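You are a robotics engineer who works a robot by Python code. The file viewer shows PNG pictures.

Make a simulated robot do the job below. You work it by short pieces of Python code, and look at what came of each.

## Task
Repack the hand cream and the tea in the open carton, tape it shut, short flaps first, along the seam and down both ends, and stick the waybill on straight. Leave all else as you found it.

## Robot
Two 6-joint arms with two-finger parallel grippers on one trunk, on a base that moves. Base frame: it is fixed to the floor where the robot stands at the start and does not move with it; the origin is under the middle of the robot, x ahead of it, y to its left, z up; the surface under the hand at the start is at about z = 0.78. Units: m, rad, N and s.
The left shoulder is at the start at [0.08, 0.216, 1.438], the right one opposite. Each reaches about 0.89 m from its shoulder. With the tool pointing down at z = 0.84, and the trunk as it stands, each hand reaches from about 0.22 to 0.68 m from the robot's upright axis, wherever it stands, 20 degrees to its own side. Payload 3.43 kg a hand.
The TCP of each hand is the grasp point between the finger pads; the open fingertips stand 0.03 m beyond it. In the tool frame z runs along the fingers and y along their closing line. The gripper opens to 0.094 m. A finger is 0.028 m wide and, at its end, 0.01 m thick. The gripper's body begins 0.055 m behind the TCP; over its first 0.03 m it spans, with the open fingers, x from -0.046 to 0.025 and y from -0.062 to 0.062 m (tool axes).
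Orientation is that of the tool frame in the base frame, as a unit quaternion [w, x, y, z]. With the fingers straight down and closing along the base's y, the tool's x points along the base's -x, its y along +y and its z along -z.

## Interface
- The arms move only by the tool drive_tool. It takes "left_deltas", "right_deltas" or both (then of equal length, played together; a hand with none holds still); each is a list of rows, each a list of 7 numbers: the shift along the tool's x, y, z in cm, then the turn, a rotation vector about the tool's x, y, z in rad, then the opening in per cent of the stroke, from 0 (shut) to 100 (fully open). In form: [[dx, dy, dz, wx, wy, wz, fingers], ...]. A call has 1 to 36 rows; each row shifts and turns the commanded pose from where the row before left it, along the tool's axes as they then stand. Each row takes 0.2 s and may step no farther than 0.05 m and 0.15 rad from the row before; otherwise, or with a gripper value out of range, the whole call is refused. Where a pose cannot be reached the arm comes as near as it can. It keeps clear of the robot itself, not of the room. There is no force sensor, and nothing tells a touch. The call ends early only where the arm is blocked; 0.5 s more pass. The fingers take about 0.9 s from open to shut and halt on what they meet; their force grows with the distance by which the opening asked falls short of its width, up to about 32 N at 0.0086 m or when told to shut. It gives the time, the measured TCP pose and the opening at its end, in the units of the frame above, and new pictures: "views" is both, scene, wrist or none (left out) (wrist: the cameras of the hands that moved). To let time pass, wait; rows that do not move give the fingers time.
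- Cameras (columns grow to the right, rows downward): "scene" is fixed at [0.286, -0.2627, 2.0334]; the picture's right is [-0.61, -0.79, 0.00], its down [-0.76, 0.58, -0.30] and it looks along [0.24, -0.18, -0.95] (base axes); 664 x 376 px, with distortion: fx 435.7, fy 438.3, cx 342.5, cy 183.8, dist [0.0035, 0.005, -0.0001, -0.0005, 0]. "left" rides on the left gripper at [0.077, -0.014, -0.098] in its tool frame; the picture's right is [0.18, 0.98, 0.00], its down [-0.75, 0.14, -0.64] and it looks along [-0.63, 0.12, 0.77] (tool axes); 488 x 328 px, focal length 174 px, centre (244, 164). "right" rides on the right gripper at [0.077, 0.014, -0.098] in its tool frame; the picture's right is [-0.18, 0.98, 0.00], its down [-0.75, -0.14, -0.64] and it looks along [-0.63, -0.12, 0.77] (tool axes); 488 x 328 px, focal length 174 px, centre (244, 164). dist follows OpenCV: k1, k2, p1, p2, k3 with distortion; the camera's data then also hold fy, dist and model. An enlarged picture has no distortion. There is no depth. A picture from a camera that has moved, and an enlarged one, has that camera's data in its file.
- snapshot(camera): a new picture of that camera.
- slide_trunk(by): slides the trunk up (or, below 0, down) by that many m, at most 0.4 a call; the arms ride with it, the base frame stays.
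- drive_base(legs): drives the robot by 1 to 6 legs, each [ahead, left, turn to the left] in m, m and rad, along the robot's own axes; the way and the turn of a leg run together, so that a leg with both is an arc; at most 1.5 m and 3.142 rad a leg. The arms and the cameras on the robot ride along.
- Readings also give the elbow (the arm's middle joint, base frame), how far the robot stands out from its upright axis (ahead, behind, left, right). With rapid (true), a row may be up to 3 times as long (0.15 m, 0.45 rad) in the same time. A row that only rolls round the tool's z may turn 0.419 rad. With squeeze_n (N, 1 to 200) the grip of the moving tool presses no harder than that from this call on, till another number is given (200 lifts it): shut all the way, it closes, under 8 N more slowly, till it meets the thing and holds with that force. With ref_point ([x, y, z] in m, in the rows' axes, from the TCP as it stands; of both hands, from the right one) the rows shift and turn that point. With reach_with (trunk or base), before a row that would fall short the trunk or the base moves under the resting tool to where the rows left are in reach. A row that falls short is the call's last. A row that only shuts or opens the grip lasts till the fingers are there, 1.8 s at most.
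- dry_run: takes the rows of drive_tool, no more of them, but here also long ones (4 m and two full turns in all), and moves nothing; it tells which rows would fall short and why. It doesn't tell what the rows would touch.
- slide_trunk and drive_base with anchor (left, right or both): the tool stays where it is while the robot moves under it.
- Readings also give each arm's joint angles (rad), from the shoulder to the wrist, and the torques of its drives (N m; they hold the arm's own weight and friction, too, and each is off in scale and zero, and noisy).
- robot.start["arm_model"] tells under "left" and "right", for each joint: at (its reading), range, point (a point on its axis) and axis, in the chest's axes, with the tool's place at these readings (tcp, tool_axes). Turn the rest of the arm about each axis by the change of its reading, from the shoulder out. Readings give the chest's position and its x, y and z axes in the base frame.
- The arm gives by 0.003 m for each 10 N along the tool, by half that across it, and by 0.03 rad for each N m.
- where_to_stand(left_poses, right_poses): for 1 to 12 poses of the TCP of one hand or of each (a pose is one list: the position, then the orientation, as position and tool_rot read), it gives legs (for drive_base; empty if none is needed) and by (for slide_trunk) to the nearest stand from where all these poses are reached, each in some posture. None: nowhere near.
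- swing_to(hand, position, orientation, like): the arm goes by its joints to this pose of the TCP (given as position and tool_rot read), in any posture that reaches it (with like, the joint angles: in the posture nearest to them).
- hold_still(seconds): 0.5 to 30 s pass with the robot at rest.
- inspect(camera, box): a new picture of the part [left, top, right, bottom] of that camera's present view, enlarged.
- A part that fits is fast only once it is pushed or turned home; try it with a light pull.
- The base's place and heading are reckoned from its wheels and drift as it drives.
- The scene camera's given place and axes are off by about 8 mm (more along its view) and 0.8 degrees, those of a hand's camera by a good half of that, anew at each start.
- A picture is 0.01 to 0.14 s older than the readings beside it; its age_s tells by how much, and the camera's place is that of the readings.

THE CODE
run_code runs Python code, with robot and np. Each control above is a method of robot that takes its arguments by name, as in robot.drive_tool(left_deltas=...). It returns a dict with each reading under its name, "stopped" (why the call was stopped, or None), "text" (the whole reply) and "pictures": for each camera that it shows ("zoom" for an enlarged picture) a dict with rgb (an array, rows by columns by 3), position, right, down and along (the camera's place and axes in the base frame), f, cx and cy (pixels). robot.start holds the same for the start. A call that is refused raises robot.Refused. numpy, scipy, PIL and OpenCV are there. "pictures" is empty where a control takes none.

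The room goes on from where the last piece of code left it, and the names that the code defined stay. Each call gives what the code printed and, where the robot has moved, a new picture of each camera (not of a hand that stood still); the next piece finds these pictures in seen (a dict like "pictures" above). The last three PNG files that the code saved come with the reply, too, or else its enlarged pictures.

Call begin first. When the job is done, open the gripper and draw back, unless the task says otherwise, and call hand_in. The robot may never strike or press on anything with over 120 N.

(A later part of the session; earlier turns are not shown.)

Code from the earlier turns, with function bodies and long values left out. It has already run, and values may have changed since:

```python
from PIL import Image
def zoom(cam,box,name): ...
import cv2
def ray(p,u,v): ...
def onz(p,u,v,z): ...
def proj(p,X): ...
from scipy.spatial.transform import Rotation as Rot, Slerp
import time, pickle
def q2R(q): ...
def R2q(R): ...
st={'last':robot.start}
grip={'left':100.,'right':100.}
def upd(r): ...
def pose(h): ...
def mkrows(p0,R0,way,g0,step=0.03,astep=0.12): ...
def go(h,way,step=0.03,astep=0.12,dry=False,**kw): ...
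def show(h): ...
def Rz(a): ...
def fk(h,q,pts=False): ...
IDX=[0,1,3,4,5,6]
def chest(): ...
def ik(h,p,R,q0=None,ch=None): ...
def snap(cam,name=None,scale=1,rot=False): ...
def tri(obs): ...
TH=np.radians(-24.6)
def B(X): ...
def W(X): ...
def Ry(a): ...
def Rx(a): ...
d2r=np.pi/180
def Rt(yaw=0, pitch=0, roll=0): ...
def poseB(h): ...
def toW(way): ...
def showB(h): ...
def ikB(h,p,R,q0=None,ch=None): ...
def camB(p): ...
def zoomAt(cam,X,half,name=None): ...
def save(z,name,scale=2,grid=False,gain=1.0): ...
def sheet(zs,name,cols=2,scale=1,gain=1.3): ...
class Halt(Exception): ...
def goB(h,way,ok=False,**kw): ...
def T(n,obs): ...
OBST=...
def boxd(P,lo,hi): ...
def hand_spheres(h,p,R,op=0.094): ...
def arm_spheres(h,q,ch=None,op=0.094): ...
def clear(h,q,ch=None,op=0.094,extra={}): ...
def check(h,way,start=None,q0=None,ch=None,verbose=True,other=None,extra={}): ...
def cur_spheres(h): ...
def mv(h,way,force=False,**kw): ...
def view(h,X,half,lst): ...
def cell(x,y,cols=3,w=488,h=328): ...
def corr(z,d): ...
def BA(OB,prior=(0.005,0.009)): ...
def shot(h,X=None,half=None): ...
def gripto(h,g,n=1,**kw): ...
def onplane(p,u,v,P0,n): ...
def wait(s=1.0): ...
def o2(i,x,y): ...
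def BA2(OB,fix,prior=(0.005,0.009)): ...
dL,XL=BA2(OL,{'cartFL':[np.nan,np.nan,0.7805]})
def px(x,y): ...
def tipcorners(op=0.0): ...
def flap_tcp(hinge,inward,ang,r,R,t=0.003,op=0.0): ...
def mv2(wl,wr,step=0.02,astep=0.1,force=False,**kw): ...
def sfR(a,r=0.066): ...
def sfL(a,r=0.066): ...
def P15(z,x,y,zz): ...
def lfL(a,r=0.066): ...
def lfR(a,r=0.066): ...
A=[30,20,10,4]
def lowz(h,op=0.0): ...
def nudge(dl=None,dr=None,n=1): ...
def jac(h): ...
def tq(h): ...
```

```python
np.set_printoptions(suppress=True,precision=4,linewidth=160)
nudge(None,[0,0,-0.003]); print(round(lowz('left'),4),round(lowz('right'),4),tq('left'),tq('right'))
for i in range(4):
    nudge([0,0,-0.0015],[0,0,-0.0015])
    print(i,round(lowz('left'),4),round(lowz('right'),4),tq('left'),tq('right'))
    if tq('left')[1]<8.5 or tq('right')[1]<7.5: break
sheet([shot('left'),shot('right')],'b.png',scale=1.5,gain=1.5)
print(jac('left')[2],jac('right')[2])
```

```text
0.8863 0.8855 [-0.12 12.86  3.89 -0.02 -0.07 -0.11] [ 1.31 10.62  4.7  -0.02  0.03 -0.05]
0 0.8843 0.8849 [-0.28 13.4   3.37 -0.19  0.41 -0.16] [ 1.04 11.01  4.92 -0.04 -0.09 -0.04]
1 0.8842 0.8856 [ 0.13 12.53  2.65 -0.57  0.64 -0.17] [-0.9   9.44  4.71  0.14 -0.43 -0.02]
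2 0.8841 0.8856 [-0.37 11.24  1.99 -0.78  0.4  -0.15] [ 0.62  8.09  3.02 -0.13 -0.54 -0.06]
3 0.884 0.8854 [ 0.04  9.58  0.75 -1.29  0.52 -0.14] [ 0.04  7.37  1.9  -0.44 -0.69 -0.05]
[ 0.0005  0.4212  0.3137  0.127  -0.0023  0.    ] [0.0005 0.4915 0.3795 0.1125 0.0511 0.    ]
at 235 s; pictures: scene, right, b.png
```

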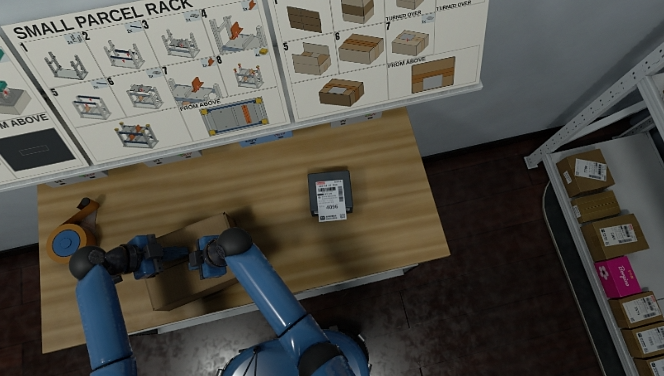

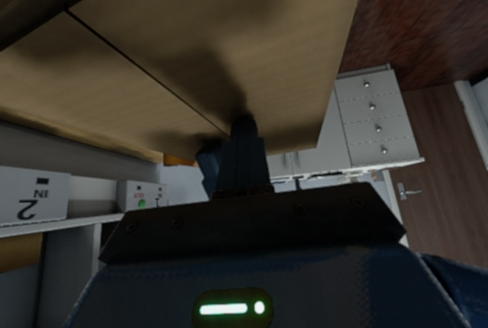

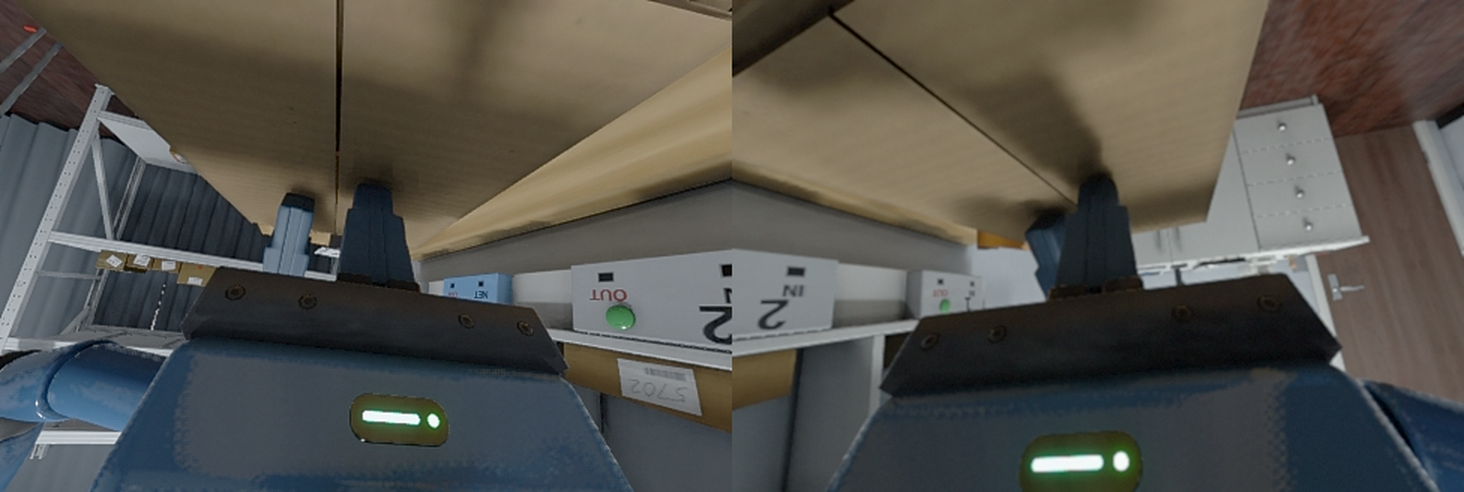

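```python
nudge([0,0,0.003],[0,0,0.003]); print(round(lowz('left'),4),round(lowz('right'),4),tq('left'),tq('right'))
wait(30); print(round(lowz('left'),4),round(lowz('right'),4),tq('left'),tq('right'))
A=[5,15,25,35,50]
mv2([lfL(a,0.064) for a in A],[lfR(a,0.064) for a in A],step=0.006)
sheet([shot('left'),shot('right')],'b.png',scale=1.5,gain=1.5)
```

```text
0.8841 0.8855 [ 0.12 12.37  3.15 -0.99  0.72 -0.09] [-0.16  9.34  4.24 -0.15 -0.23  0.05]
0.8842 0.8856 [ 0.31 11.93  2.81 -0.8   0.48 -0.13] [-0.11  9.69  4.13  0.05 -0.35  0.  ]
left p [0.6498 0.255  0.9673] x [-0.113  0.781 -0.614] z [ 0.076 -0.609 -0.789] open 0.0001 q [ 0.13  0.29  0.    1.42  0.66 -1.7  -1.48] tq [-0.58, 16.75, -0.56, 5.53, 0.52, 0.09, -0.08]
right p [0.5356 0.1999 0.9649] x [-0.006 -0.789 -0.615] z [-0.004  0.615 -0.789] open 0.0 q [-0.48  0.12  0.    1.65  0.58 -1.44 -1.05] tq [0.53, 11.81, -1.09, 6.49, 0.73, 0.18, -0.08]
at 269 s; pictures: scene, right, left, b.png
```

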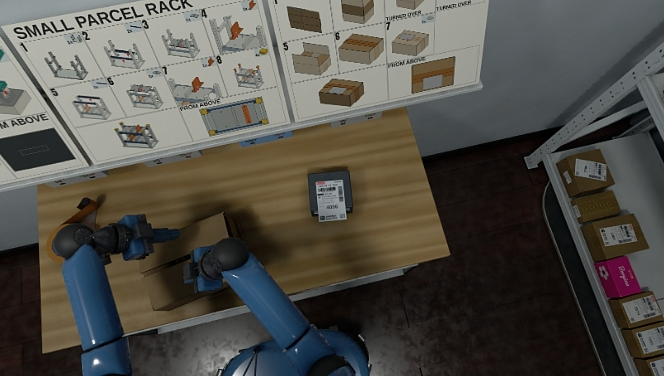

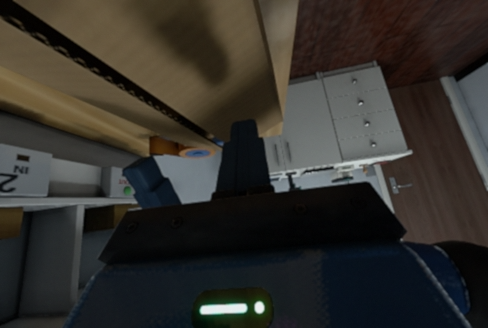

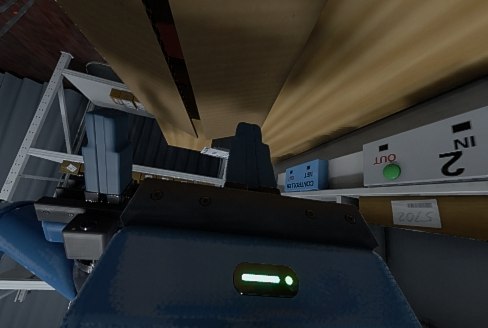

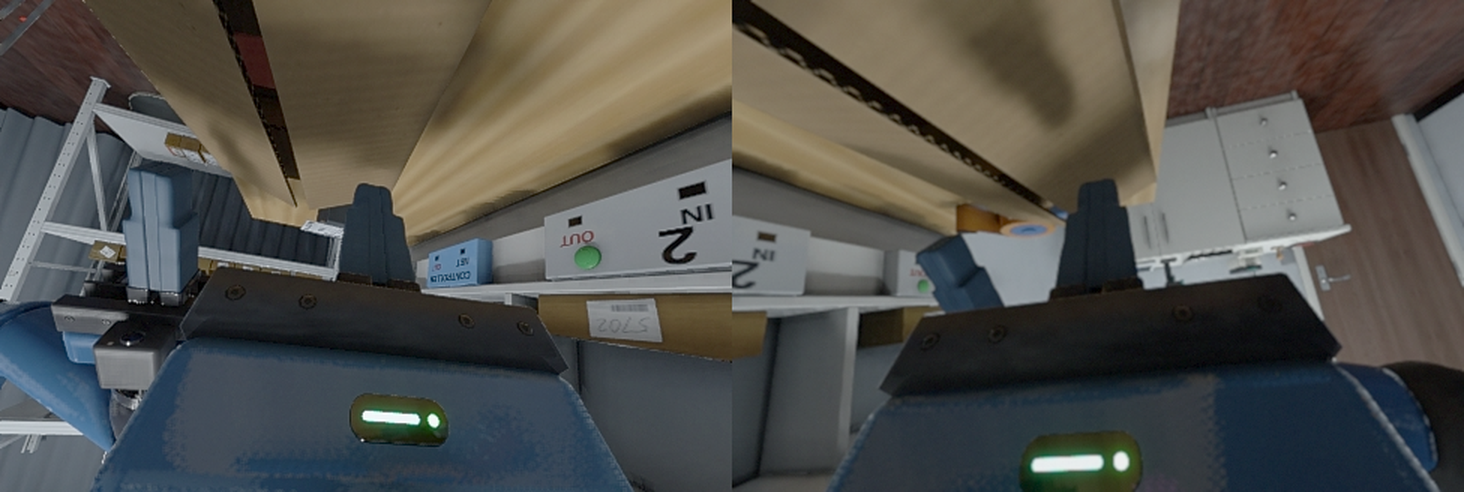

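```python
mv2([([0.62,0.36,0.985],Rt(-85,25),100),([0.60,0.40,0.985],Rt(-85,20),100)],[([0.57,0.10,0.985],Rt(90,25),100),([0.60,0.06,0.985],Rt(90,15),100)],step=0.03)
zl=shot('left',[0.575,0.345,0.86],100);zr=shot('right',[0.61,0.11,0.86],100)
save(zl,'a.png',gain=1.4);save(zr,'b.png',gain=1.8)
s1=zoom('scene',[100,185,280,320],'c.png')
```

```text
left p [0.5985 0.3992 0.9864] x [-0.082  0.936 -0.341] z [ 0.032 -0.34  -0.94 ] open 0.0938 q [ 0.34  0.26  0.    1.62  0.36 -1.95 -1.72] tq [-0.82, 16.32, -0.73, 4.76, 0.17, -0.31, -0.03]
right p [0.5998 0.0567 0.9845] x [ 0.    -0.967 -0.256] z [-0.006  0.256 -0.967] open 0.094 q [-0.27  0.24  0.    1.67  0.26 -1.83 -1.21] tq [0.09, 12.85, -1.28, 6.62, 0.27, -0.01, 0.01]
at 270 s; pictures: scene, right, left, a.png, b.png, c.png
```

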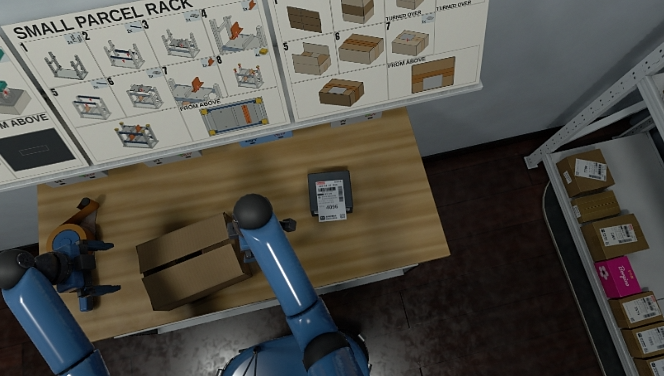

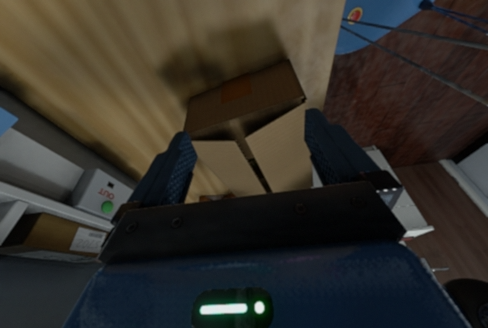

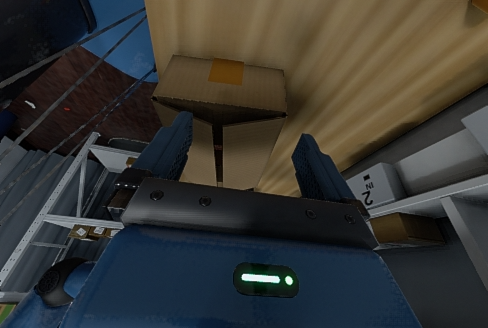

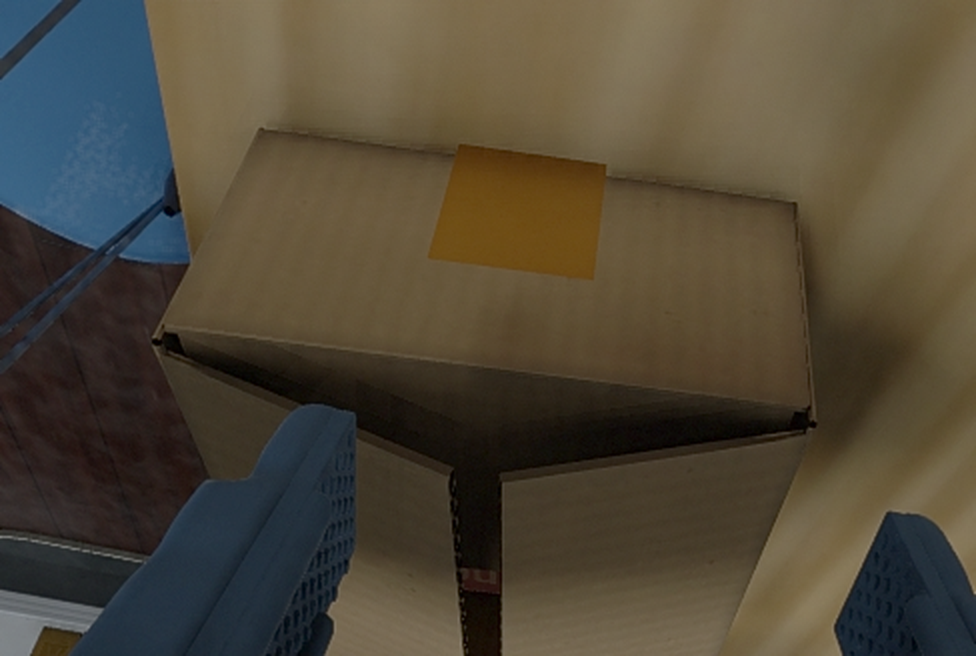

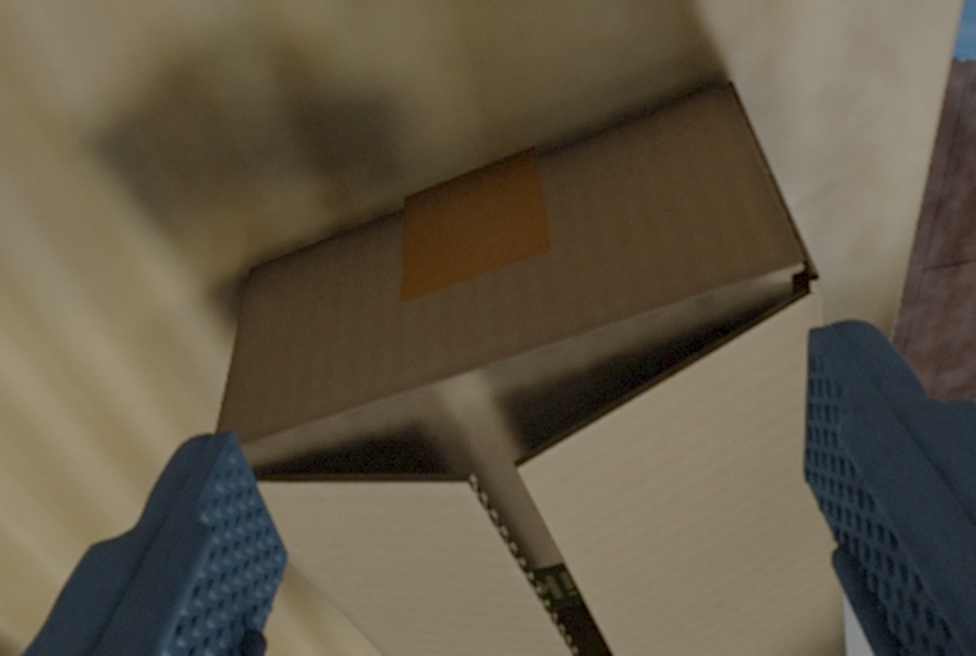

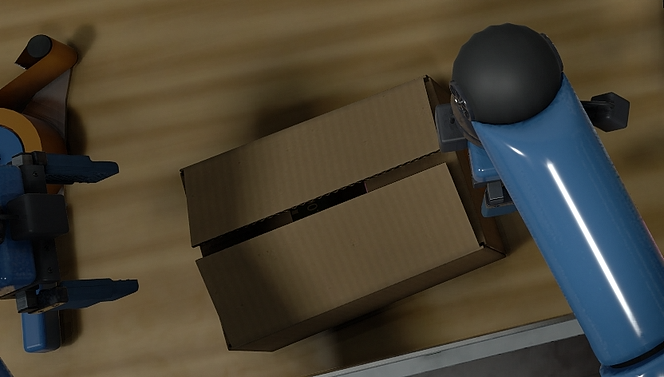

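```python
def P2(z,x,y,zz): return onz(z,x/2,y/2,zz)
Lb=(P2(zl,459,144,0.78)+P2(zl,607,164,0.78))/2;Lt=(P2(zl,429,258,0.839)+P2(zl,594,279,0.839))/2
Rb=(P2(zr,404,197,0.78)+P2(zr,535,147,0.78))/2;Rtp=(P2(zr,401,301,0.839)+P2(zr,551,248,0.839))/2
print(Lb,Lt,Rb,Rtp)
d=(Lb+Lt-Rb-Rtp)/2; print('len',np.linalg.norm(d),'ang',np.degrees(np.arctan2(-d[0],d[1])),'centre',(Lb+Lt+Rb+Rtp)/4)
dn=d/np.linalg.norm(d)
for n,(u,v) in dict(n=(450,476),f=(503,480),hn=(156,343),hf=(813,425),s1=(166,328),s2=(806,407)).items(): print(n,onplane(zl,u/2,v/2,Lt-dn*0.003,dn))
for n,(u,v) in dict(n=(519,467),f=(468,482),hn=(815,277)).items(): print(n,onplane(zr,u/2,v/2,Rtp+dn*0.003,dn))
print('corners',P2(zl,260,128,0.783),P2(zl,797,203,0.783),P2(zr,251,268,0.783),P2(zr,731,82,0.783))
```

```text
[0.5746 0.3506 0.78  ] [0.5746 0.3503 0.839 ] [0.6158 0.1102 0.78  ] [0.6153 0.1098 0.839 ]
len 0.24389954973201075 ang 9.661962116308906 centre [0.5951 0.2302 0.8095]
n [0.5692 0.3463 0.9172]
f [0.5819 0.3485 0.9166]
hn [0.4887 0.3326 0.8833]
hf [0.6607 0.3619 0.8849]
s1 [0.4893 0.3327 0.8772]
s2 [0.6592 0.3617 0.8783]
n [0.6067 0.1113 0.9178]
f [0.6199 0.1136 0.918 ]
hn [0.5286 0.098  0.883 ]
corners [0.4891 0.3345 0.783 ] [0.6616 0.3625 0.783 ] [0.7003 0.1276 0.783 ] [0.529  0.0967 0.783 ]
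at 270 s; pictures: none, as the robot has not moved
```

```python
ga=np.radians(1.0)
RG0=Rz(ga); PG0=np.array([0.827,0.509,0.810])
def grasp_tf(Pg=45,s=0.21,zc=0.005):
    pt=np.array([-s,0.033,zc]); Rtg=Rt(0,Pg)      # tool in gun frame
    return pt,Rtg
GT=grasp_tf()
def gunR(psi,yaw):
    m=Rz(yaw*d2r)@np.array([0,1.,0]); zz=np.array([0,0,1.]); s_,c_=np.sin(psi*d2r),np.cos(psi*d2r)
    a=-c_*zz-s_*m; b=-c_*m+s_*zz
    return np.array([a,b,np.cross(a,b)]).T
def tool_of(Pg,Rg_,GT_=None):
    pt,Rtg=GT_ or GT
    return Pg+Rg_@pt,Rg_@Rtg
CT={'c':np.array([0.595,0.230]),'yaw':9.7,'L':0.244,'top':0.886}
def cpt(s,z,w=0.0,ct=None):
    ct=ct or CT; R=Rz(ct['yaw']*d2r); return np.r_[ct['c'],0]+R@np.array([w,s,z])
def gun_wp(s,z,psi,w=0.0,ct=None,GT_=None):
    ct=ct or CT
    return tool_of(cpt(s,z,w,ct),gunR(psi,ct['yaw']),GT_)
def hold_pose(s,w,P=75,yaw=10,ct=None,z=None):
    ct=ct or CT; R=Rt(yaw,P)
    return cpt(s,z or ct['top'],w,ct)-R@np.array([0.014,0,0.03]),R
def gun_spheres(pT,RT,GT_=None):
    pt,Rtg=GT_ or GT; Rg_=RT@Rtg.T; Pg=pT-Rg_@pt
    S=[(0,0,c,0.012) for c in(-0.02,0,0.02)]+[(-0.105+0.035*np.cos(t),0.06+0.035*np.sin(t),c,0.018) for t in np.arange(0,6.2,0.785) for c in(-0.014,0.014)]+[(a,0.033,0,0.017) for a in np.arange(-0.28,-0.17,0.025)]+[(-0.05,0.01,-0.025,0.012),(-0.02,0.02,0.02,0.008)]
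    S=np.array(S); return Pg+S[:,:3]@Rg_.T,S[:,3]
def sd(A,Bs): return float((np.linalg.norm(A[0][:,None]-Bs[0][None],axis=2)-A[1][:,None]-Bs[1][None]).min())
def evalplan(ct,dz,hs=-0.02,hy=10,GT_=None,psi0=-25,psi1=65):
    c,C_=chest(); ch=(c+[0,0,dz],C_); h=ct['L']/2
    ph,Rh=hold_pose(hs,0.008,75,hy,ct); qr,er,mr=ikB('right',ph,Rh,[-0.5,-0.2,0,1.9,0.5,-0.6,0],ch)
    ph2,Rh2=hold_pose(hs,-0.045,75,hy,ct); qr2,er2,mr2=ikB('right',ph2,Rh2,qr,ch)
    SR=arm_spheres('right',qr,ch,0);SR2=arm_spheres('right',qr2,ch,0)
    print('yaw',ct['yaw'],'dz',dz,'right q',qr.round(2),round(er,4),round(mr,2),round(mr2,2))
    q=np.array([-0.8,0.3,0,1.6,0,-1.2,0.5])
    for s,z,psi,S_ in[(-h-0.03,0.83,psi0,SR),(-h-0.012,0.886,psi0+5,SR),(-h+0.03,0.898,0,SR),(-0.04,0.898,15,SR2),(0.03,0.898,30,SR2),(h,0.898,55,SR2),(h+0.012,0.81,psi1,SR2),(h+0.03,0.82,10,SR2)]:
        p,R=gun_wp(s,z,psi,0,ct,GT_); q,e,m=ikB('left',p,R,q,ch); SL=arm_spheres('left',q,ch,0.02)
        cl=clear('left',q,ch,0.02)
        print('  s %.3f z %.3f psi %d err %.3f mar %.2f arms %.3f gun-right %.3f shelf %.3f'%(s,z,psi,e,m,sd(SL,S_),sd(gun_spheres(p,R,GT_),S_),cl['shelf']),q.round(2))
evalplan(CT,0.0)
evalplan({**CT,'yaw':0},0.0)
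evalplan({**CT,'yaw':0},0.045)
```

```text
yaw 9.7 dz 0.0 right q [-0.95  0.07  0.    1.17 -1.53 -0.76  1.78] 0.0 0.91 0.79
  s -0.152 z 0.830 psi -25 err 0.000 mar 0.48 arms 0.026 gun-right 0.105 shelf 0.132 [-0.95  0.56  0.    1.03  2.27  1.53  0.93]
  s -0.134 z 0.886 psi -20 err 0.000 mar 0.36 arms 0.028 gun-right 0.068 shelf 0.139 [-0.91  0.44  0.    1.44  2.31  1.65  0.74]
  s -0.092 z 0.898 psi 0 err 0.000 mar 0.28 arms 0.068 gun-right 0.037 shelf 0.150 [-0.69  0.14  0.    2.03  2.58  1.59  0.66]
  s -0.040 z 0.898 psi 15 err 0.018 mar 0.00 arms 0.109 gun-right 0.013 shelf 0.169 [-0.41 -0.1   0.    2.29  2.86  1.4   0.62]
  s 0.030 z 0.898 psi 30 err 0.108 mar 0.00 arms 0.112 gun-right 0.034 shelf 0.201 [-0.24 -0.35  0.    2.36  2.86  1.08  0.77]
  s 0.122 z 0.898 psi 55 err 0.241 mar 0.00 arms 0.077 gun-right 0.116 shelf 0.234 [ 0.04 -0.51  0.    2.11  2.86  0.38  1.14]
  s 0.134 z 0.810 psi 65 err 0.000 mar 0.42 arms 0.158 gun-right 0.152 shelf 0.295 [ 1.02  0.12  0.    1.21  1.27 -1.53  2.58]
  s 0.152 z 0.820 psi 10 err 0.013 mar 0.00 arms 0.116 gun-right 0.077 shelf 0.219 [ 0.32 -0.28  0.    2.2   0.29 -1.16  3.  ]
yaw 0 dz 0.0 right q [-0.96  0.06  0.    1.18  1.61  0.77 -1.37] 0.0 0.91 0.77
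  s -0.152 z 0.830 psi -25 err 0.201 mar 0.00 arms 0.043 gun-right 0.092 shelf 0.145 [-0.77  0.26  0.    1.78 -0.53 -1.54  3.  ]
  s -0.134 z 0.886 psi -20 err 0.173 mar 0.00 arms 0.052 gun-right 0.051 shelf 0.139 [-0.77  0.29  0.    1.96 -0.58 -1.72  3.  ]
  s -0.092 z 0.898 psi 0 err 0.145 mar 0.00 arms 0.118 gun-right 0.031 shelf 0.149 [-0.29 -0.05  0.    2.22  0.05 -1.36  3.  ]
  s -0.040 z 0.898 psi 15 err 0.088 mar 0.00 arms 0.127 gun-right 0.013 shelf 0.181 [ 0.04 -0.21  0.    2.27  0.41 -1.24  3.  ]
  s 0.030 z 0.898 psi 30 err 0.026 mar 0.00 arms 0.123 gun-right 0.035 shelf 0.182 [ 0.39 -0.15  0.    2.2   0.71 -1.39  3.  ]
  s 0.122 z 0.898 psi 55 err 0.000 mar 0.13 arms 0.145 gun-right 0.120 shelf 0.186 [ 0.85  0.15  0.    1.62  1.16 -1.63  2.87]
  s 0.134 z 0.810 psi 65 err 0.000 mar 0.44 arms 0.197 gun-right 0.156 shelf 0.243 [ 0.92  0.35  0.    0.89  1.25 -1.56  2.48]
  s 0.152 z 0.820 psi 10 err 0.000 mar 0.13 arms 0.120 gun-right 0.078 shelf 0.184 [ 0.34 -0.17  0.    2.12  0.39 -1.24  2.87]
yaw 0 dz 0.045 right q [-0.96  0.15  0.    0.9   1.42  0.78 -1.1 ] 0.0 0.87 0.77
  s -0.152 z 0.830 psi -25 err 0.000 mar 0.58 arms -0.007 gun-right 0.092 shelf 0.184 [-1.02  0.4   0.    1.14  2.27  1.43  0.9 ]
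  s -0.134 z 0.886 psi -20 err 0.000 mar 0.48 arms 0.018 gun-right 0.051 shelf 0.182 [-0.97  0.29  0.    1.54  2.34  1.53  0.71]
  s -0.092 z 0.898 psi 0 err 0.000 mar 0.18 arms 0.085 gun-right 0.031 shelf 0.173 [-0.68  0.    0.    2.05  2.68  1.4   0.59]
  s -0.040 z 0.898 psi 15 err 0.048 mar 0.00 arms 0.131 gun-right 0.013 shelf 0.179 [-0.44 -0.19  0.    2.2   2.86  1.2   0.58]
  s 0.030 z 0.898 psi 30 err 0.142 mar 0.00 arms 0.105 gun-right 0.035 shelf 0.191 [-0.25 -0.35  0.    2.19  2.86  0.9   0.72]
  s 0.122 z 0.898 psi 55 err 0.277 mar 0.00 arms 0.068 gun-right 0.120 shelf 0.197 [ 0.04 -0.36  0.    1.84  2.86  0.25  1.09]
  s 0.134 z 0.810 psi 65 err 0.000 mar 0.43 arms 0.266 gun-right 0.156 shelf 0.243 [ 0.92  0.5   0.    0.46  1.27 -1.48  2.22]
  s 0.152 z 0.820 psi 10 err 0.000 mar 0.19 arms 0.124 gun-right 0.078 shelf 0.184 [ 0.34 -0.2   0.    2.    0.41 -1.11  2.81]
at 270 s; pictures: none, as the robot has not moved
```

```python
def grasp_tf(Pg=38,s=0.21,zc=0.006):
    return np.array([-s,0.033,zc]),Rt(0,Pg,180)
GT=grasp_tf()
def evalplan(ct,dz,hs=-0.02,hy=10,GT_=None,psi0=-25,psi1=65,P=75):
    c,C_=chest(); ch=(c+[0,0,dz],C_); h=ct['L']/2
    ph,Rh=hold_pose(hs,0.008,P,hy,ct); qr,er,mr=ikB('right',ph,Rh,[-0.9,0.05,0,1.2,-1.4,-0.7,1.6],ch)
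    ph2,Rh2=hold_pose(hs,-0.05,P,hy,ct); qr2,er2,mr2=ikB('right',ph2,Rh2,qr,ch)
    SR=arm_spheres('right',qr,ch,0);SR2=arm_spheres('right',qr2,ch,0)
    print('yaw',ct['yaw'],'dz',dz,'hs',hs,'hy',hy,'right q',qr.round(2),round(er,4),round(mr,2),round(mr2,2))
    q=np.array([-0.8,0.3,0,1.6,-0.8,-1.2,0.5])
    for s,z,psi,S_ in[(-h-0.03,0.83,psi0,SR),(-h-0.012,0.886,psi0+5,SR),(-h+0.03,0.898,0,SR),(-0.04,0.898,15,SR2),(0.03,0.898,30,SR2),(h,0.898,55,SR2),(h+0.012,0.81,psi1,SR2),(h+0.03,0.82,10,SR2)]:
        p,R=gun_wp(s,z,psi,0,ct,GT_); q,e,m=ikB('left',p,R,q,ch); SL=arm_spheres('left',q,ch,0.02)
        cl=clear('left',q,ch,0.02)
        print('  s %.3f z %.3f psi %d err %.3f mar %.2f arms %.3f gun-right %.3f shelf %.3f'%(s,z,psi,e,m,sd(SL,S_),sd(gun_spheres(p,R,GT_),S_),cl['shelf']),q.round(2))
evalplan(CT,0.0)
evalplan({**CT,'yaw':0},0.0)
evalplan({**CT,'yaw':0},0.0,0.02,0)
evalplan({**CT,'yaw':0},-0.05,0.02,0,psi0=-18)
p,R=tool_of(PG0,RG0); print(p,ikB('left',p,R,[0.5,0,0,1.5,0.5,-1,2.5]))
```

```text
yaw 9.7 dz 0.0 hs -0.02 hy 10 right q [-0.95  0.07  0.    1.17 -1.53 -0.76  1.78] 0.0 0.91 0.78
  s -0.152 z 0.830 psi -25 err 0.000 mar 0.54 arms 0.014 gun-right 0.105 shelf 0.177 [-0.97  0.51  0.    1.05 -0.98 -1.46  0.97]
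  s -0.134 z 0.886 psi -20 err 0.000 mar 0.45 arms 0.022 gun-right 0.068 shelf 0.147 [-0.93  0.39  0.    1.46 -0.92 -1.56  0.78]
  s -0.092 z 0.898 psi 0 err 0.000 mar 0.53 arms 0.069 gun-right 0.037 shelf 0.149 [-0.73  0.09  0.    2.04 -0.66 -1.47  0.72]
  s -0.040 z 0.898 psi 15 err 0.000 mar 0.27 arms 0.109 gun-right 0.018 shelf 0.165 [-0.39 -0.16  0.    2.3  -0.29 -1.24  0.63]
  s 0.030 z 0.898 psi 30 err 0.000 mar 0.24 arms 0.112 gun-right 0.037 shelf 0.188 [ 0.23 -0.3   0.    2.33  0.42 -1.1   0.18]
  s 0.122 z 0.898 psi 55 err 0.000 mar 0.57 arms 0.125 gun-right 0.118 shelf 0.228 [ 0.93 -0.09  0.    1.86  1.17 -1.44 -0.24]
  s 0.134 z 0.810 psi 65 err 0.000 mar 0.58 arms 0.145 gun-right 0.155 shelf 0.294 [ 1.03  0.06  0.    1.26  1.33 -1.43 -0.58]
  s 0.152 z 0.820 psi 10 err 0.000 mar 0.37 arms 0.093 gun-right 0.079 shelf 0.221 [ 0.27 -0.34  0.    2.2   0.24 -0.97 -0.07]
yaw 0 dz 0.0 hs -0.02 hy 10 right q [-0.96  0.06  0.    1.18 -1.53 -0.77  1.77] 0.0 0.91 0.76
  s -0.152 z 0.830 psi -25 err 0.000 mar 0.57 arms -0.006 gun-right 0.092 shelf 0.213 [-1.04  0.34  0.    1.32 -0.95 -1.44  0.83]
  s -0.134 z 0.886 psi -20 err 0.000 mar 0.49 arms 0.022 gun-right 0.051 shelf 0.181 [-0.99  0.26  0.    1.66 -0.88 -1.52  0.66]
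  s -0.092 z 0.898 psi 0 err 0.000 mar 0.42 arms 0.081 gun-right 0.031 shelf 0.172 [-0.72 -0.    0.    2.14 -0.54 -1.39  0.58]
  s -0.040 z 0.898 psi 15 err 0.000 mar 0.25 arms 0.108 gun-right 0.017 shelf 0.171 [-0.29 -0.19  0.    2.32 -0.06 -1.2   0.39]
  s 0.030 z 0.898 psi 30 err 0.000 mar 0.32 arms 0.123 gun-right 0.037 shelf 0.173 [ 0.32 -0.2   0.    2.25  0.62 -1.23 -0.03]
  s 0.122 z 0.898 psi 55 err 0.000 mar 0.49 arms 0.133 gun-right 0.122 shelf 0.188 [ 0.85  0.08  0.    1.67  1.19 -1.51 -0.29]
  s 0.134 z 0.810 psi 65 err 0.000 mar 0.53 arms 0.177 gun-right 0.157 shelf 0.251 [ 0.93  0.27  0.    0.98  1.32 -1.48 -0.66]
  s 0.152 z 0.820 psi 10 err 0.000 mar 0.45 arms 0.106 gun-right 0.080 shelf 0.200 [ 0.35 -0.24  0.    2.12  0.45 -1.07 -0.33]
yaw 0 dz 0.0 hs 0.02 hy 0 right q [-1.07  0.29  0.    0.88 -1.5  -1.03  1.89] 0.0 0.8 0.66
  s -0.152 z 0.830 psi -25 err 0.000 mar 0.57 arms -0.051 gun-right 0.134 shelf 0.213 [-1.04  0.34  0.    1.32 -0.95 -1.44  0.83]
  s -0.134 z 0.886 psi -20 err 0.000 mar 0.49 arms -0.026 gun-right 0.099 shelf 0.181 [-0.99  0.26  0.    1.66 -0.88 -1.52  0.66]
  s -0.092 z 0.898 psi 0 err 0.000 mar 0.42 arms 0.033 gun-right 0.065 shelf 0.172 [-0.72 -0.    0.    2.14 -0.54 -1.39  0.58]
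  s -0.040 z 0.898 psi 15 err 0.000 mar 0.25 arms 0.080 gun-right 0.046 shelf 0.171 [-0.29 -0.19  0.    2.32 -0.06 -1.2   0.39]
  s 0.030 z 0.898 psi 30 err 0.000 mar 0.32 arms 0.084 gun-right 0.015 shelf 0.173 [ 0.32 -0.2   0.    2.25  0.62 -1.23 -0.03]
  s 0.122 z 0.898 psi 55 err 0.000 mar 0.49 arms 0.080 gun-right 0.082 shelf 0.188 [ 0.85  0.08  0.    1.67  1.19 -1.51 -0.29]
  s 0.134 z 0.810 psi 65 err 0.000 mar 0.53 arms 0.115 gun-right 0.122 shelf 0.251 [ 0.93  0.27  0.    0.98  1.32 -1.48 -0.66]
  s 0.152 z 0.820 psi 10 err 0.000 mar 0.45 arms 0.062 gun-right 0.044 shelf 0.200 [ 0.35 -0.24  0.    2.12  0.45 -1.07 -0.33]
yaw 0 dz -0.05 hs 0.02 hy 0 right q [-1.07  0.21  0.    1.16 -1.38 -1.06  1.66] 0.0 0.8 0.66
  s -0.152 z 0.830 psi -18 err 0.000 mar 0.50 arms -0.034 gun-right 0.134 shelf 0.206 [-1.    0.27  0.    1.64 -0.87 -1.5   0.7 ]
  s -0.134 z 0.886 psi -13 err 0.000 mar 0.42 arms -0.017 gun-right 0.099 shelf 0.178 [-0.94  0.24  0.    1.91 -0.79 -1.59  0.55]
  s -0.092 z 0.898 psi 0 err 0.000 mar 0.33 arms 0.019 gun-right 0.065 shelf 0.172 [-0.72  0.07  0.    2.23 -0.53 -1.54  0.5 ]
  s -0.040 z 0.898 psi 15 err 0.000 mar 0.14 arms 0.036 gun-right 0.046 shelf 0.171 [-0.29 -0.1   0.    2.42 -0.06 -1.39  0.38]
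  s 0.030 z 0.898 psi 30 err 0.000 mar 0.21 arms 0.047 gun-right 0.015 shelf 0.173 [ 0.32 -0.14  0.    2.36  0.59 -1.38  0.08]
  s 0.122 z 0.898 psi 55 err 0.000 mar 0.43 arms 0.052 gun-right 0.082 shelf 0.188 [ 0.85  0.1   0.    1.8   1.19 -1.57 -0.15]
  s 0.134 z 0.810 psi 65 err 0.000 mar 0.48 arms 0.073 gun-right 0.122 shelf 0.251 [ 0.93  0.21  0.    1.23  1.31 -1.53 -0.47]
  s 0.152 z 0.820 psi 10 err 0.000 mar 0.32 arms 0.052 gun-right 0.044 shelf 0.200 [ 0.35 -0.19  0.    2.24  0.42 -1.22 -0.25]
[0.6165 0.5383 0.816 ] (array([ 0.605 ,  0.1434,  0.    ,  1.1397,  0.5201, -0.7825,  2.2563]), np.float64(1.7498405932156985e-08), np.float64(0.7456659008046045))
at 270 s; pictures: none, as the robot has not moved
```

```python
import itertools
c,C_=chest(); res=[]
t0=time.time()
for cy,dz in itertools.product([9.7,0],[0,0.045]):
    ct={**CT,'yaw':cy}; ch=(c+[0,0,dz],C_); h=0.122
    Ls={}
    for psi0 in(-15,-25):
        q=np.array([-0.8,0.3,0,1.6,-0.8,-1.2,0.5]);L_=[]
        for s,z,psi in[(-h-0.03,0.828,psi0),(-h-0.012,0.886,psi0+5),(-h+0.015,0.898,-5)]:
            p,R=gun_wp(s,z,psi,0,ct); q,e,m=ikB('left',p,R,q,ch); L_.append((arm_spheres('left',q,ch,0.02),gun_spheres(p,R)))
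        Ls[psi0]=L_
    for hs,hy,P in itertools.product([-0.06,-0.04,-0.02],[10,25,40],[75,82]):
        ph,Rh=hold_pose(hs,0.008,P,hy,ct); qr,er,mr=ikB('right',ph,Rh,[-0.9,0.05,0,1.2,-1.4,-0.7,1.6],ch)
        SR=arm_spheres('right',qr,ch,0)
        for psi0 in Ls:
            res.append((round(min(sd(a,SR) for a,g in Ls[psi0]),3),round(min(sd(g,SR) for a,g in Ls[psi0]),3),cy,dz,hs,hy,P,psi0,round(er,4),qr.round(2).tolist()))
res.sort(reverse=True)
for r_ in res[:14]: print(r_)
print()
for r_ in [x for x in res if x[2]==9.7 and x[6]==75][:8]: print(r_)
print(time.time()-t0)
```

```text
(0.054, 0.006, 9.7, 0, -0.04, 40, 82, -15, np.float64(0.0), [-0.56, -0.05, 0.0, 1.22, -0.41, 0.29, 0.38])
(0.054, 0.004, 9.7, 0, -0.06, 25, 82, -15, np.float64(0.0), [-0.71, -0.07, 0.0, 1.23, -2.29, -0.39, 2.37])
(0.049, 0.004, 9.7, 0, -0.06, 25, 82, -25, np.float64(0.0), [-0.71, -0.07, 0.0, 1.23, -2.29, -0.39, 2.37])
(0.048, 0.022, 9.7, 0, -0.04, 25, 82, -15, np.float64(0.0), [-0.77, -0.03, 0.0, 1.19, -2.19, -0.43, 2.29])
(0.048, -0.007, 9.7, 0, -0.06, 40, 82, -25, np.float64(0.0), [-0.5, -0.08, 0.0, 1.24, -0.6, 0.32, 0.55])
(0.047, -0.003, 0, 0, -0.06, 25, 82, -15, np.float64(0.0), [-0.73, -0.09, 0.0, 1.25, -2.25, -0.4, 2.34])
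(0.046, 0.022, 9.7, 0, -0.04, 25, 82, -25, np.float64(0.0), [-0.77, -0.03, 0.0, 1.19, -2.19, -0.43, 2.29])
(0.046, 0.018, 9.7, 0.045, -0.06, 40, 82, -15, np.float64(0.0432), [-0.66, -0.02, 0.0, 1.06, -2.86, -0.37, 2.88])
(0.046, 0.013, 9.7, 0, -0.02, 40, 82, -15, np.float64(0.0193), [-0.69, -0.04, 0.0, 1.22, -2.86, -0.24, 2.87])
(0.044, 0.006, 9.7, 0, -0.04, 40, 82, -25, np.float64(0.0), [-0.56, -0.05, 0.0, 1.22, -0.41, 0.29, 0.38])
(0.044, 0.004, 9.7, 0.045, -0.06, 25, 82, -15, np.float64(0.0), [-0.71, 0.03, 0.0, 0.95, -2.54, -0.53, 2.65])
(0.043, 0.018, 9.7, 0.045, -0.06, 40, 82, -25, np.float64(0.0432), [-0.66, -0.02, 0.0, 1.06, -2.86, -0.37, 2.88])
(0.043, 0.004, 9.7, 0.045, -0.06, 25, 82, -25, np.float64(0.0), [-0.71, 0.03, 0.0, 0.95, -2.54, -0.53, 2.65])
(0.041, 0.027, 9.7, 0, -0.02, 25, 82, -15, np.float64(0.0), [-0.82, 0.0, 0.0, 1.16, -2.13, -0.47, 2.24])

(0.037, 0.005, 9.7, 0, -0.04, 40, 75, -15, np.float64(0.0), [-0.57, -0.07, 0.0, 1.33, -1.17, 0.12, 1.13])
(0.036, 0.006, 9.7, 0.045, -0.06, 25, 75, -15, np.float64(0.0), [-0.7, -0.01, 0.0, 1.11, -2.19, -0.34, 2.3])
(0.036, 0.006, 9.7, 0, -0.06, 25, 75, -15, np.float64(0.0), [-0.7, -0.09, 0.0, 1.35, -1.7, -0.28, 1.78])
(0.036, 0.006, 9.7, 0, -0.06, 25, 75, -25, np.float64(0.0), [-0.7, -0.09, 0.0, 1.35, -1.7, -0.28, 1.78])
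(0.035, 0.023, 9.7, 0, -0.04, 25, 75, -25, np.float64(0.0), [-0.76, -0.06, 0.0, 1.32, -1.67, -0.33, 1.77])
(0.035, 0.006, 9.7, 0.045, -0.06, 25, 75, -25, np.float64(0.0), [-0.7, -0.01, 0.0, 1.11, -2.19, -0.34, 2.3])
(0.033, 0.023, 9.7, 0.045, -0.04, 25, 75, -25, np.float64(0.0), [-0.76, 0.02, 0.0, 1.07, -2.11, -0.38, 2.23])
(0.033, 0.004, 9.7, 0, -0.02, 40, 75, -15, np.float64(0.0), [-0.63, -0.05, 0.0, 1.31, -0.81, 0.07, 0.79])
6.706178665161133
at 270 s; pictures: none, as the robot has not moved
```

```python
pG,RG=tool_of(PG0,RG0)
pre=pG-RG[:,2]*0.07
way=[([0.60,0.47,0.99],Rt(-20,20),70),([0.58,0.52,0.98],Rt(0,30,-60),70),([0.58,0.53,0.96],Rt(0,38,-120),70),([0.57,0.538,0.92],Rt(1,38,-179.9),70),(pre,RG,70)]
check('left',way)
mv('left',way,step=0.03)
z=shot('left'); save(z,'a.png',gain=1.3)
print([(proj(z,XL[k])*2).round(0) for k in['hub','plate','hfront','hrear']])
```

```text
check left err 0.0000 margin 0.08 jump 0.13 {'shelf': 0.129, 'rack': 0.206, 'bench': 0.061} qend [ 0.68 -0.01  0.    1.5   0.48 -1.    2.31]
left p [0.5739 0.5406 0.8698] x [0.787 0.008 0.617] z [ 0.617  0.011 -0.787] open 0.0655 q [ 0.68  0.    0.    1.48  0.48 -0.99  2.3 ] tq [-0.75, 11.17, -0.96, 5.63, 0.25, 0.42, -0.03]
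[array([477., -21.]), array([431., 184.]), array([511., 143.]), array([476., 386.])]
at 280 s; pictures: scene, left, a.png
```

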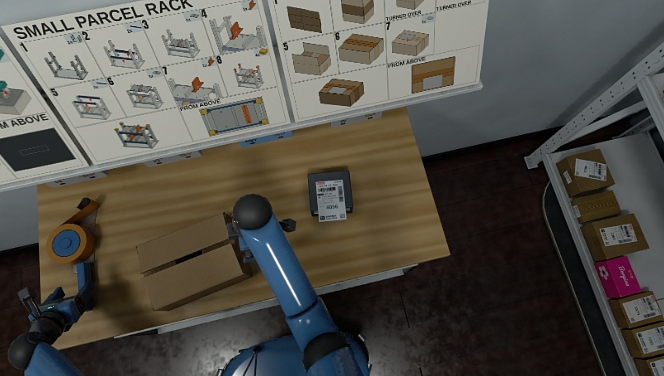

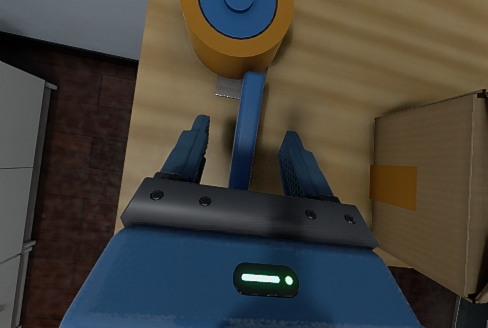

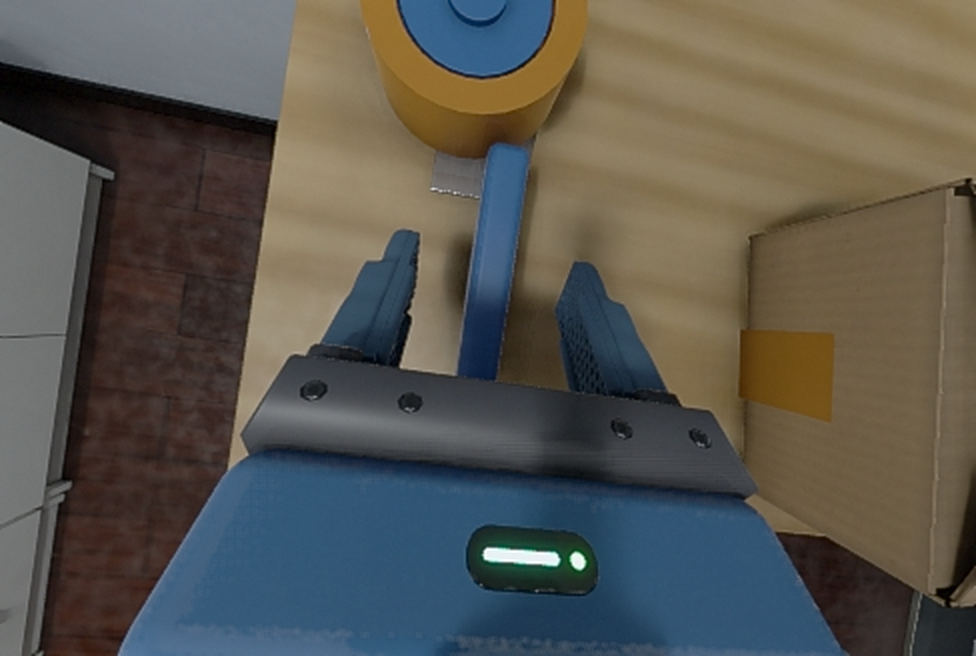

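```python
mv('left',[(pG-RG[:,2]*0.02,RG,60),(pG,RG,60,0.007)],step=0.015)
t_free=tq('left')
z0=shot('left')
gripto('left',0,squeeze_n=200); print(wait(1)['left_opening'])
pGa,RGa=poseB('left'); z1=shot('left'); print(pGa,tq('left'))
mv('left',[(pG+[0,0,0.02],RG,0)],step=0.005); wait(1)
z2=shot('left'); print(tq('left')-t_free, jac('left')[2])
sheet([z0,z1,z2],'a.png',cols=3,scale=1)
```

```text
left p [0.6157 0.5367 0.8167] x [0.787 0.021 0.617] z [ 0.617  0.01  -0.787] open 0.0564 q [ 0.6   0.14  0.    1.14  0.52 -0.78  2.27] tq [-0.17, 13.41, -0.59, 5.7, 0.15, 0.37, -0.06]
left opening 0.0262
0.0262
[0.6173 0.5396 0.8161] [-0.4  13.09  5.16  0.45  0.39 -0.21]
left p [0.6165 0.5364 0.8352] x [0.792 0.019 0.61 ] z [ 0.609  0.012 -0.793] open 0.0262 q [ 0.6   0.12  0.    1.24  0.48 -0.85  2.33] tq [-0.61, 16.78, -0.64, 7.09, 0.68, 1.16, -0.13]
[-0.21  2.86  1.83  0.52  0.82 -0.08] [-0.0001  0.4847  0.406   0.0704  0.0842 -0.    ]
at 286 s; pictures: scene, left, a.png
```

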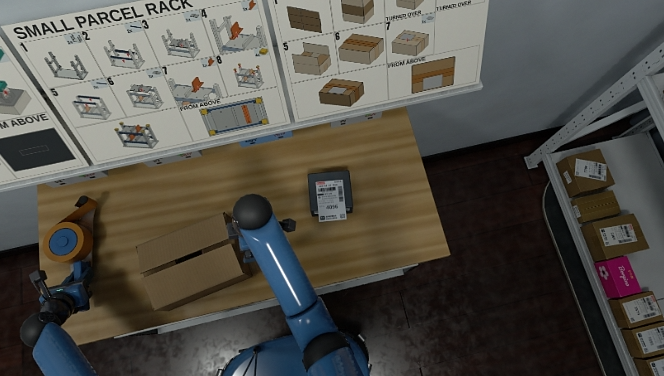

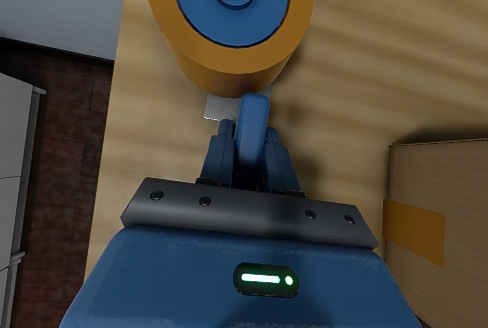

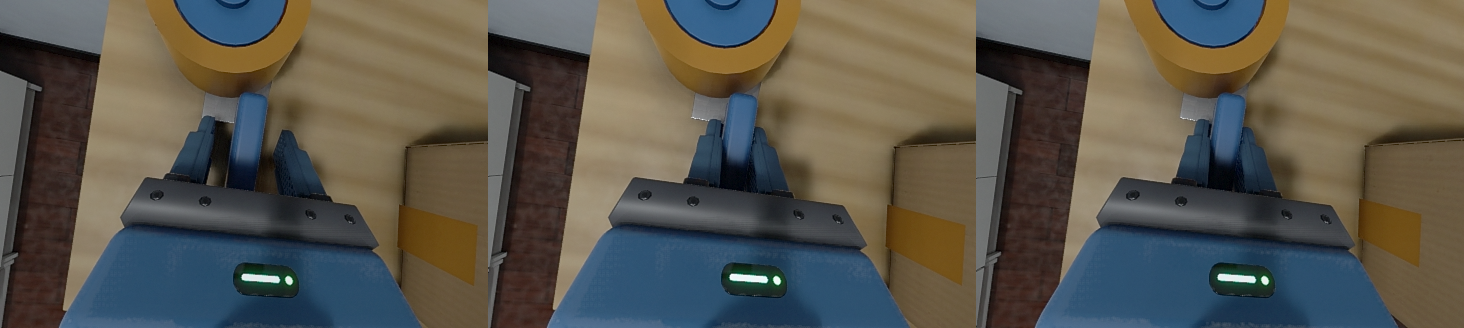

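```python
def gun_now(GT_=None):
    pt,Rtg=GT_ or GT; pT,RT=poseB('left'); Rg_=RT@Rtg.T; return pT-Rg_@pt,Rg_
def gun_way(wps,step=0.02,astep=0.09,start=None):
    P,R=start or gun_now(); out=[]
    for P1,R1 in wps:
        rv=Rot.from_matrix(R.T@R1).as_rotvec(); P1=np.array(P1,float)
        n=max(1,int(np.ceil(np.linalg.norm(P1-P)/step)),int(np.ceil(np.linalg.norm(rv)/astep)))
        for i in range(1,n+1):
            p,Rt_=tool_of(P+(P1-P)*i/n,R@Rot.from_rotvec(rv*i/n).as_matrix()); out.append((p,Rt_,0,0.048))
        P,R=P1,R1
    return out
def carton_d(X,top=0.92,ct=None):
    ct=ct or CT; Y=(np.atleast_2d(X)-np.r_[ct['c'],0])@Rz(ct['yaw']*d2r)
    return boxd(Y,[-0.0875,-0.122,0.78],[0.0875,0.122,top])
def gun_clear(way,top=0.92):
    mn={};SR=cur_spheres('right')
    for w in way:
        X,r=gun_spheres(w[0],w[1])
        d={k:float((boxd(X,*b)-r).min()) for k,b in OBST.items()}; d['carton']=float((carton_d(X,top)-r).min()); d['right']=sd((X,r),SR)
        for k,v in d.items(): mn[k]=round(min(mn.get(k,9),v),3)
    return mn
wps=[(PG0+[-0.02,0.02,0.15],RG0),([0.58,0.47,0.95],gunR(70,9.7)),([0.58,0.45,0.90],gunR(10,9.7))]
way=gun_way(wps); print(len(way),gun_clear(way)); check('left',way,other=cur_spheres('right'))
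mv('left',way,astep=0.14)
print(gun_now()); z3=shot('left'); sheet([z2,z3],'a.png',scale=1.5)
```

```text
44 {'shelf': 0.146, 'rack': 0.034, 'bench': 0.032, 'carton': 0.06, 'right': 0.27}
check left err 0.0000 margin 0.26 jump 0.15 {'shelf': 0.168, 'rack': 0.228, 'bench': 0.044, 'other': 0.282} qend [ 0.51 -0.15  0.    2.3   0.4  -1.32 -0.2 ]
left p [0.5738 0.4518 1.1113] x [-0.585 -0.24  -0.775] z [ 0.793  0.03  -0.608] open 0.0262 q [ 0.5  -0.15  0.    2.3   0.39 -1.32 -0.19] tq [0.01, 10.54, -0.42, 7.12, 0.68, 1.62, -0.02]
(array([0.5799, 0.449 , 0.8987]), array([[ 0.0275,  0.1693, -0.9852],
       [-0.1705, -0.9703, -0.1715],
       [-0.985 ,  0.1727,  0.0022]]))
at 296 s; pictures: scene, left, a.png
```

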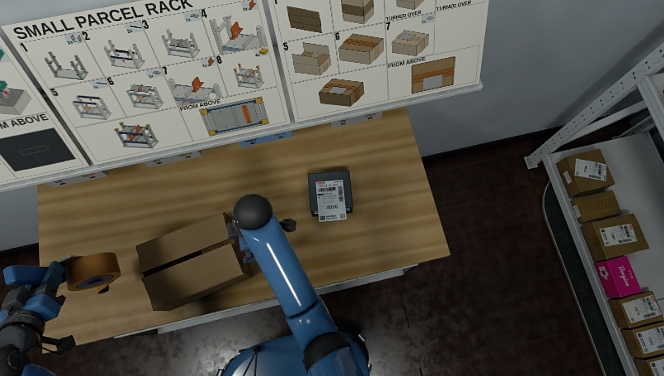

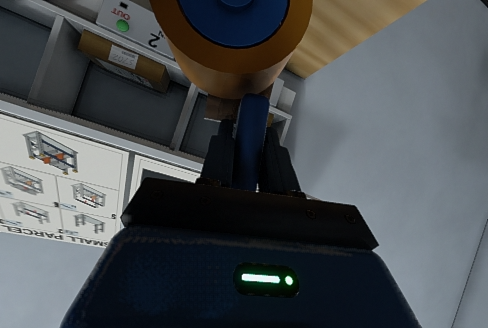

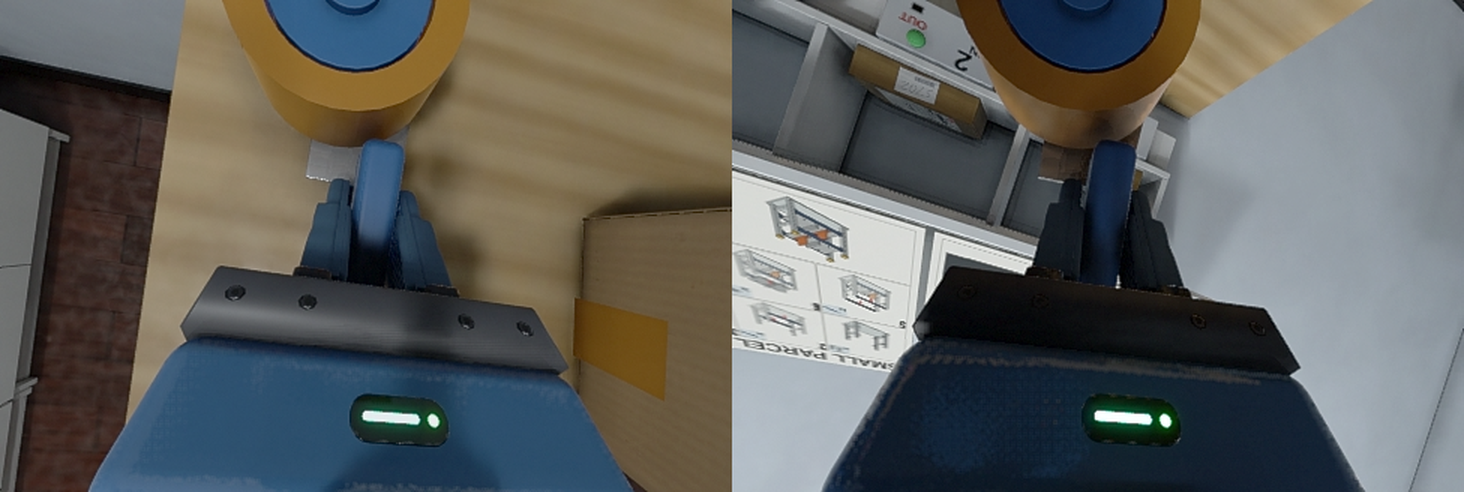

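```python
way=[([0.53,0.03,0.97],Rt(50,35),0),([0.48,0.10,0.93],Rt(15,58),0)]
check('right',way,other=cur_spheres('left')); mv('right',way)
way=gun_way([([0.58,0.43,0.95],gunR(10,9.7)),([0.595,0.22,0.945],gunR(5,9.7))]); print(gun_clear(way)); check('left',way,other=cur_spheres('right'))
mv('left',way,astep=0.14)
def gshot(half=45,pt=(0,0.005,0.026)):
    P,R=gun_now(); z=shot('right',P+R@np.array(pt),half); z['G']=(P,R); z['T']=poseB('left'); return z
def overlay(z,name,gain=1.5,GT_=None,extra=[]):
    pt,Rtg=GT_ or GT; pT,RT=z['T']; R=RT@Rtg.T;P=pT-R@pt
    a=(255*(z['rgb']/255.)**(1/gain)).astype(np.uint8)
    im=np.array(Image.fromarray(a).resize((a.shape[1]*2,a.shape[0]*2),Image.LANCZOS))
    pts=[P+R@np.array([0.012*np.cos(t),0.012*np.sin(t),0.026]) for t in np.arange(0,6.28,0.52)]+[P+R@np.array(x) for x in[(0,0,0.026),(-0.0113,0.0258,0.026),(-0.105,0.06,0.029)]]+list(extra)
    for X in pts:
        u=proj(z,X)*2+0.5
        if np.all(np.abs(u)<5000): cv2.circle(im,(int(round(u[0])),int(round(u[1]))),2,(0,255,0),-1)
    Image.fromarray(im).save(name)
GS=[gshot(40)]; overlay(GS[0],'a.png'); w=gshot(150); overlay(w,'b.png')
```

```text
check right err 0.0000 margin 0.24 jump 0.49 {'shelf': 0.138, 'rack': 0.217, 'bench': 0.124, 'other': 0.17} qend [-0.92 -0.37  0.    1.85 -0.85 -0.79  1.09]
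right p [0.4802 0.0996 0.9307] x [-0.51  -0.138 -0.849] z [ 0.818  0.226 -0.528] open 0.0 q [-0.92 -0.38  0.    1.85 -0.85 -0.78  1.08] tq [0.59, 3.07, -0.92, 7.17, -0.47, 0.45, -0.02]
{'shelf': 0.157, 'rack': 0.229, 'bench': 0.123, 'carton': 0.013, 'right': 0.109}
check left err 0.0000 margin 0.09 jump 0.09 {'shelf': 0.165, 'rack': 0.248, 'bench': 0.32, 'other': 0.124} qend [-0.48 -0.04  0.    2.36 -0.44 -1.5   0.51]
left p [0.5913 0.2035 1.1558] x [-0.595 -0.172 -0.785] z [ 0.786  0.077 -0.613] open 0.0262 q [-0.48 -0.04  0.    2.36 -0.44 -1.5   0.51] tq [-0.75, 12.8, -0.63, 6.39, -0.64, 1.71, -0.03]
at 302 s; pictures: scene, right, left, a.png, b.png
```

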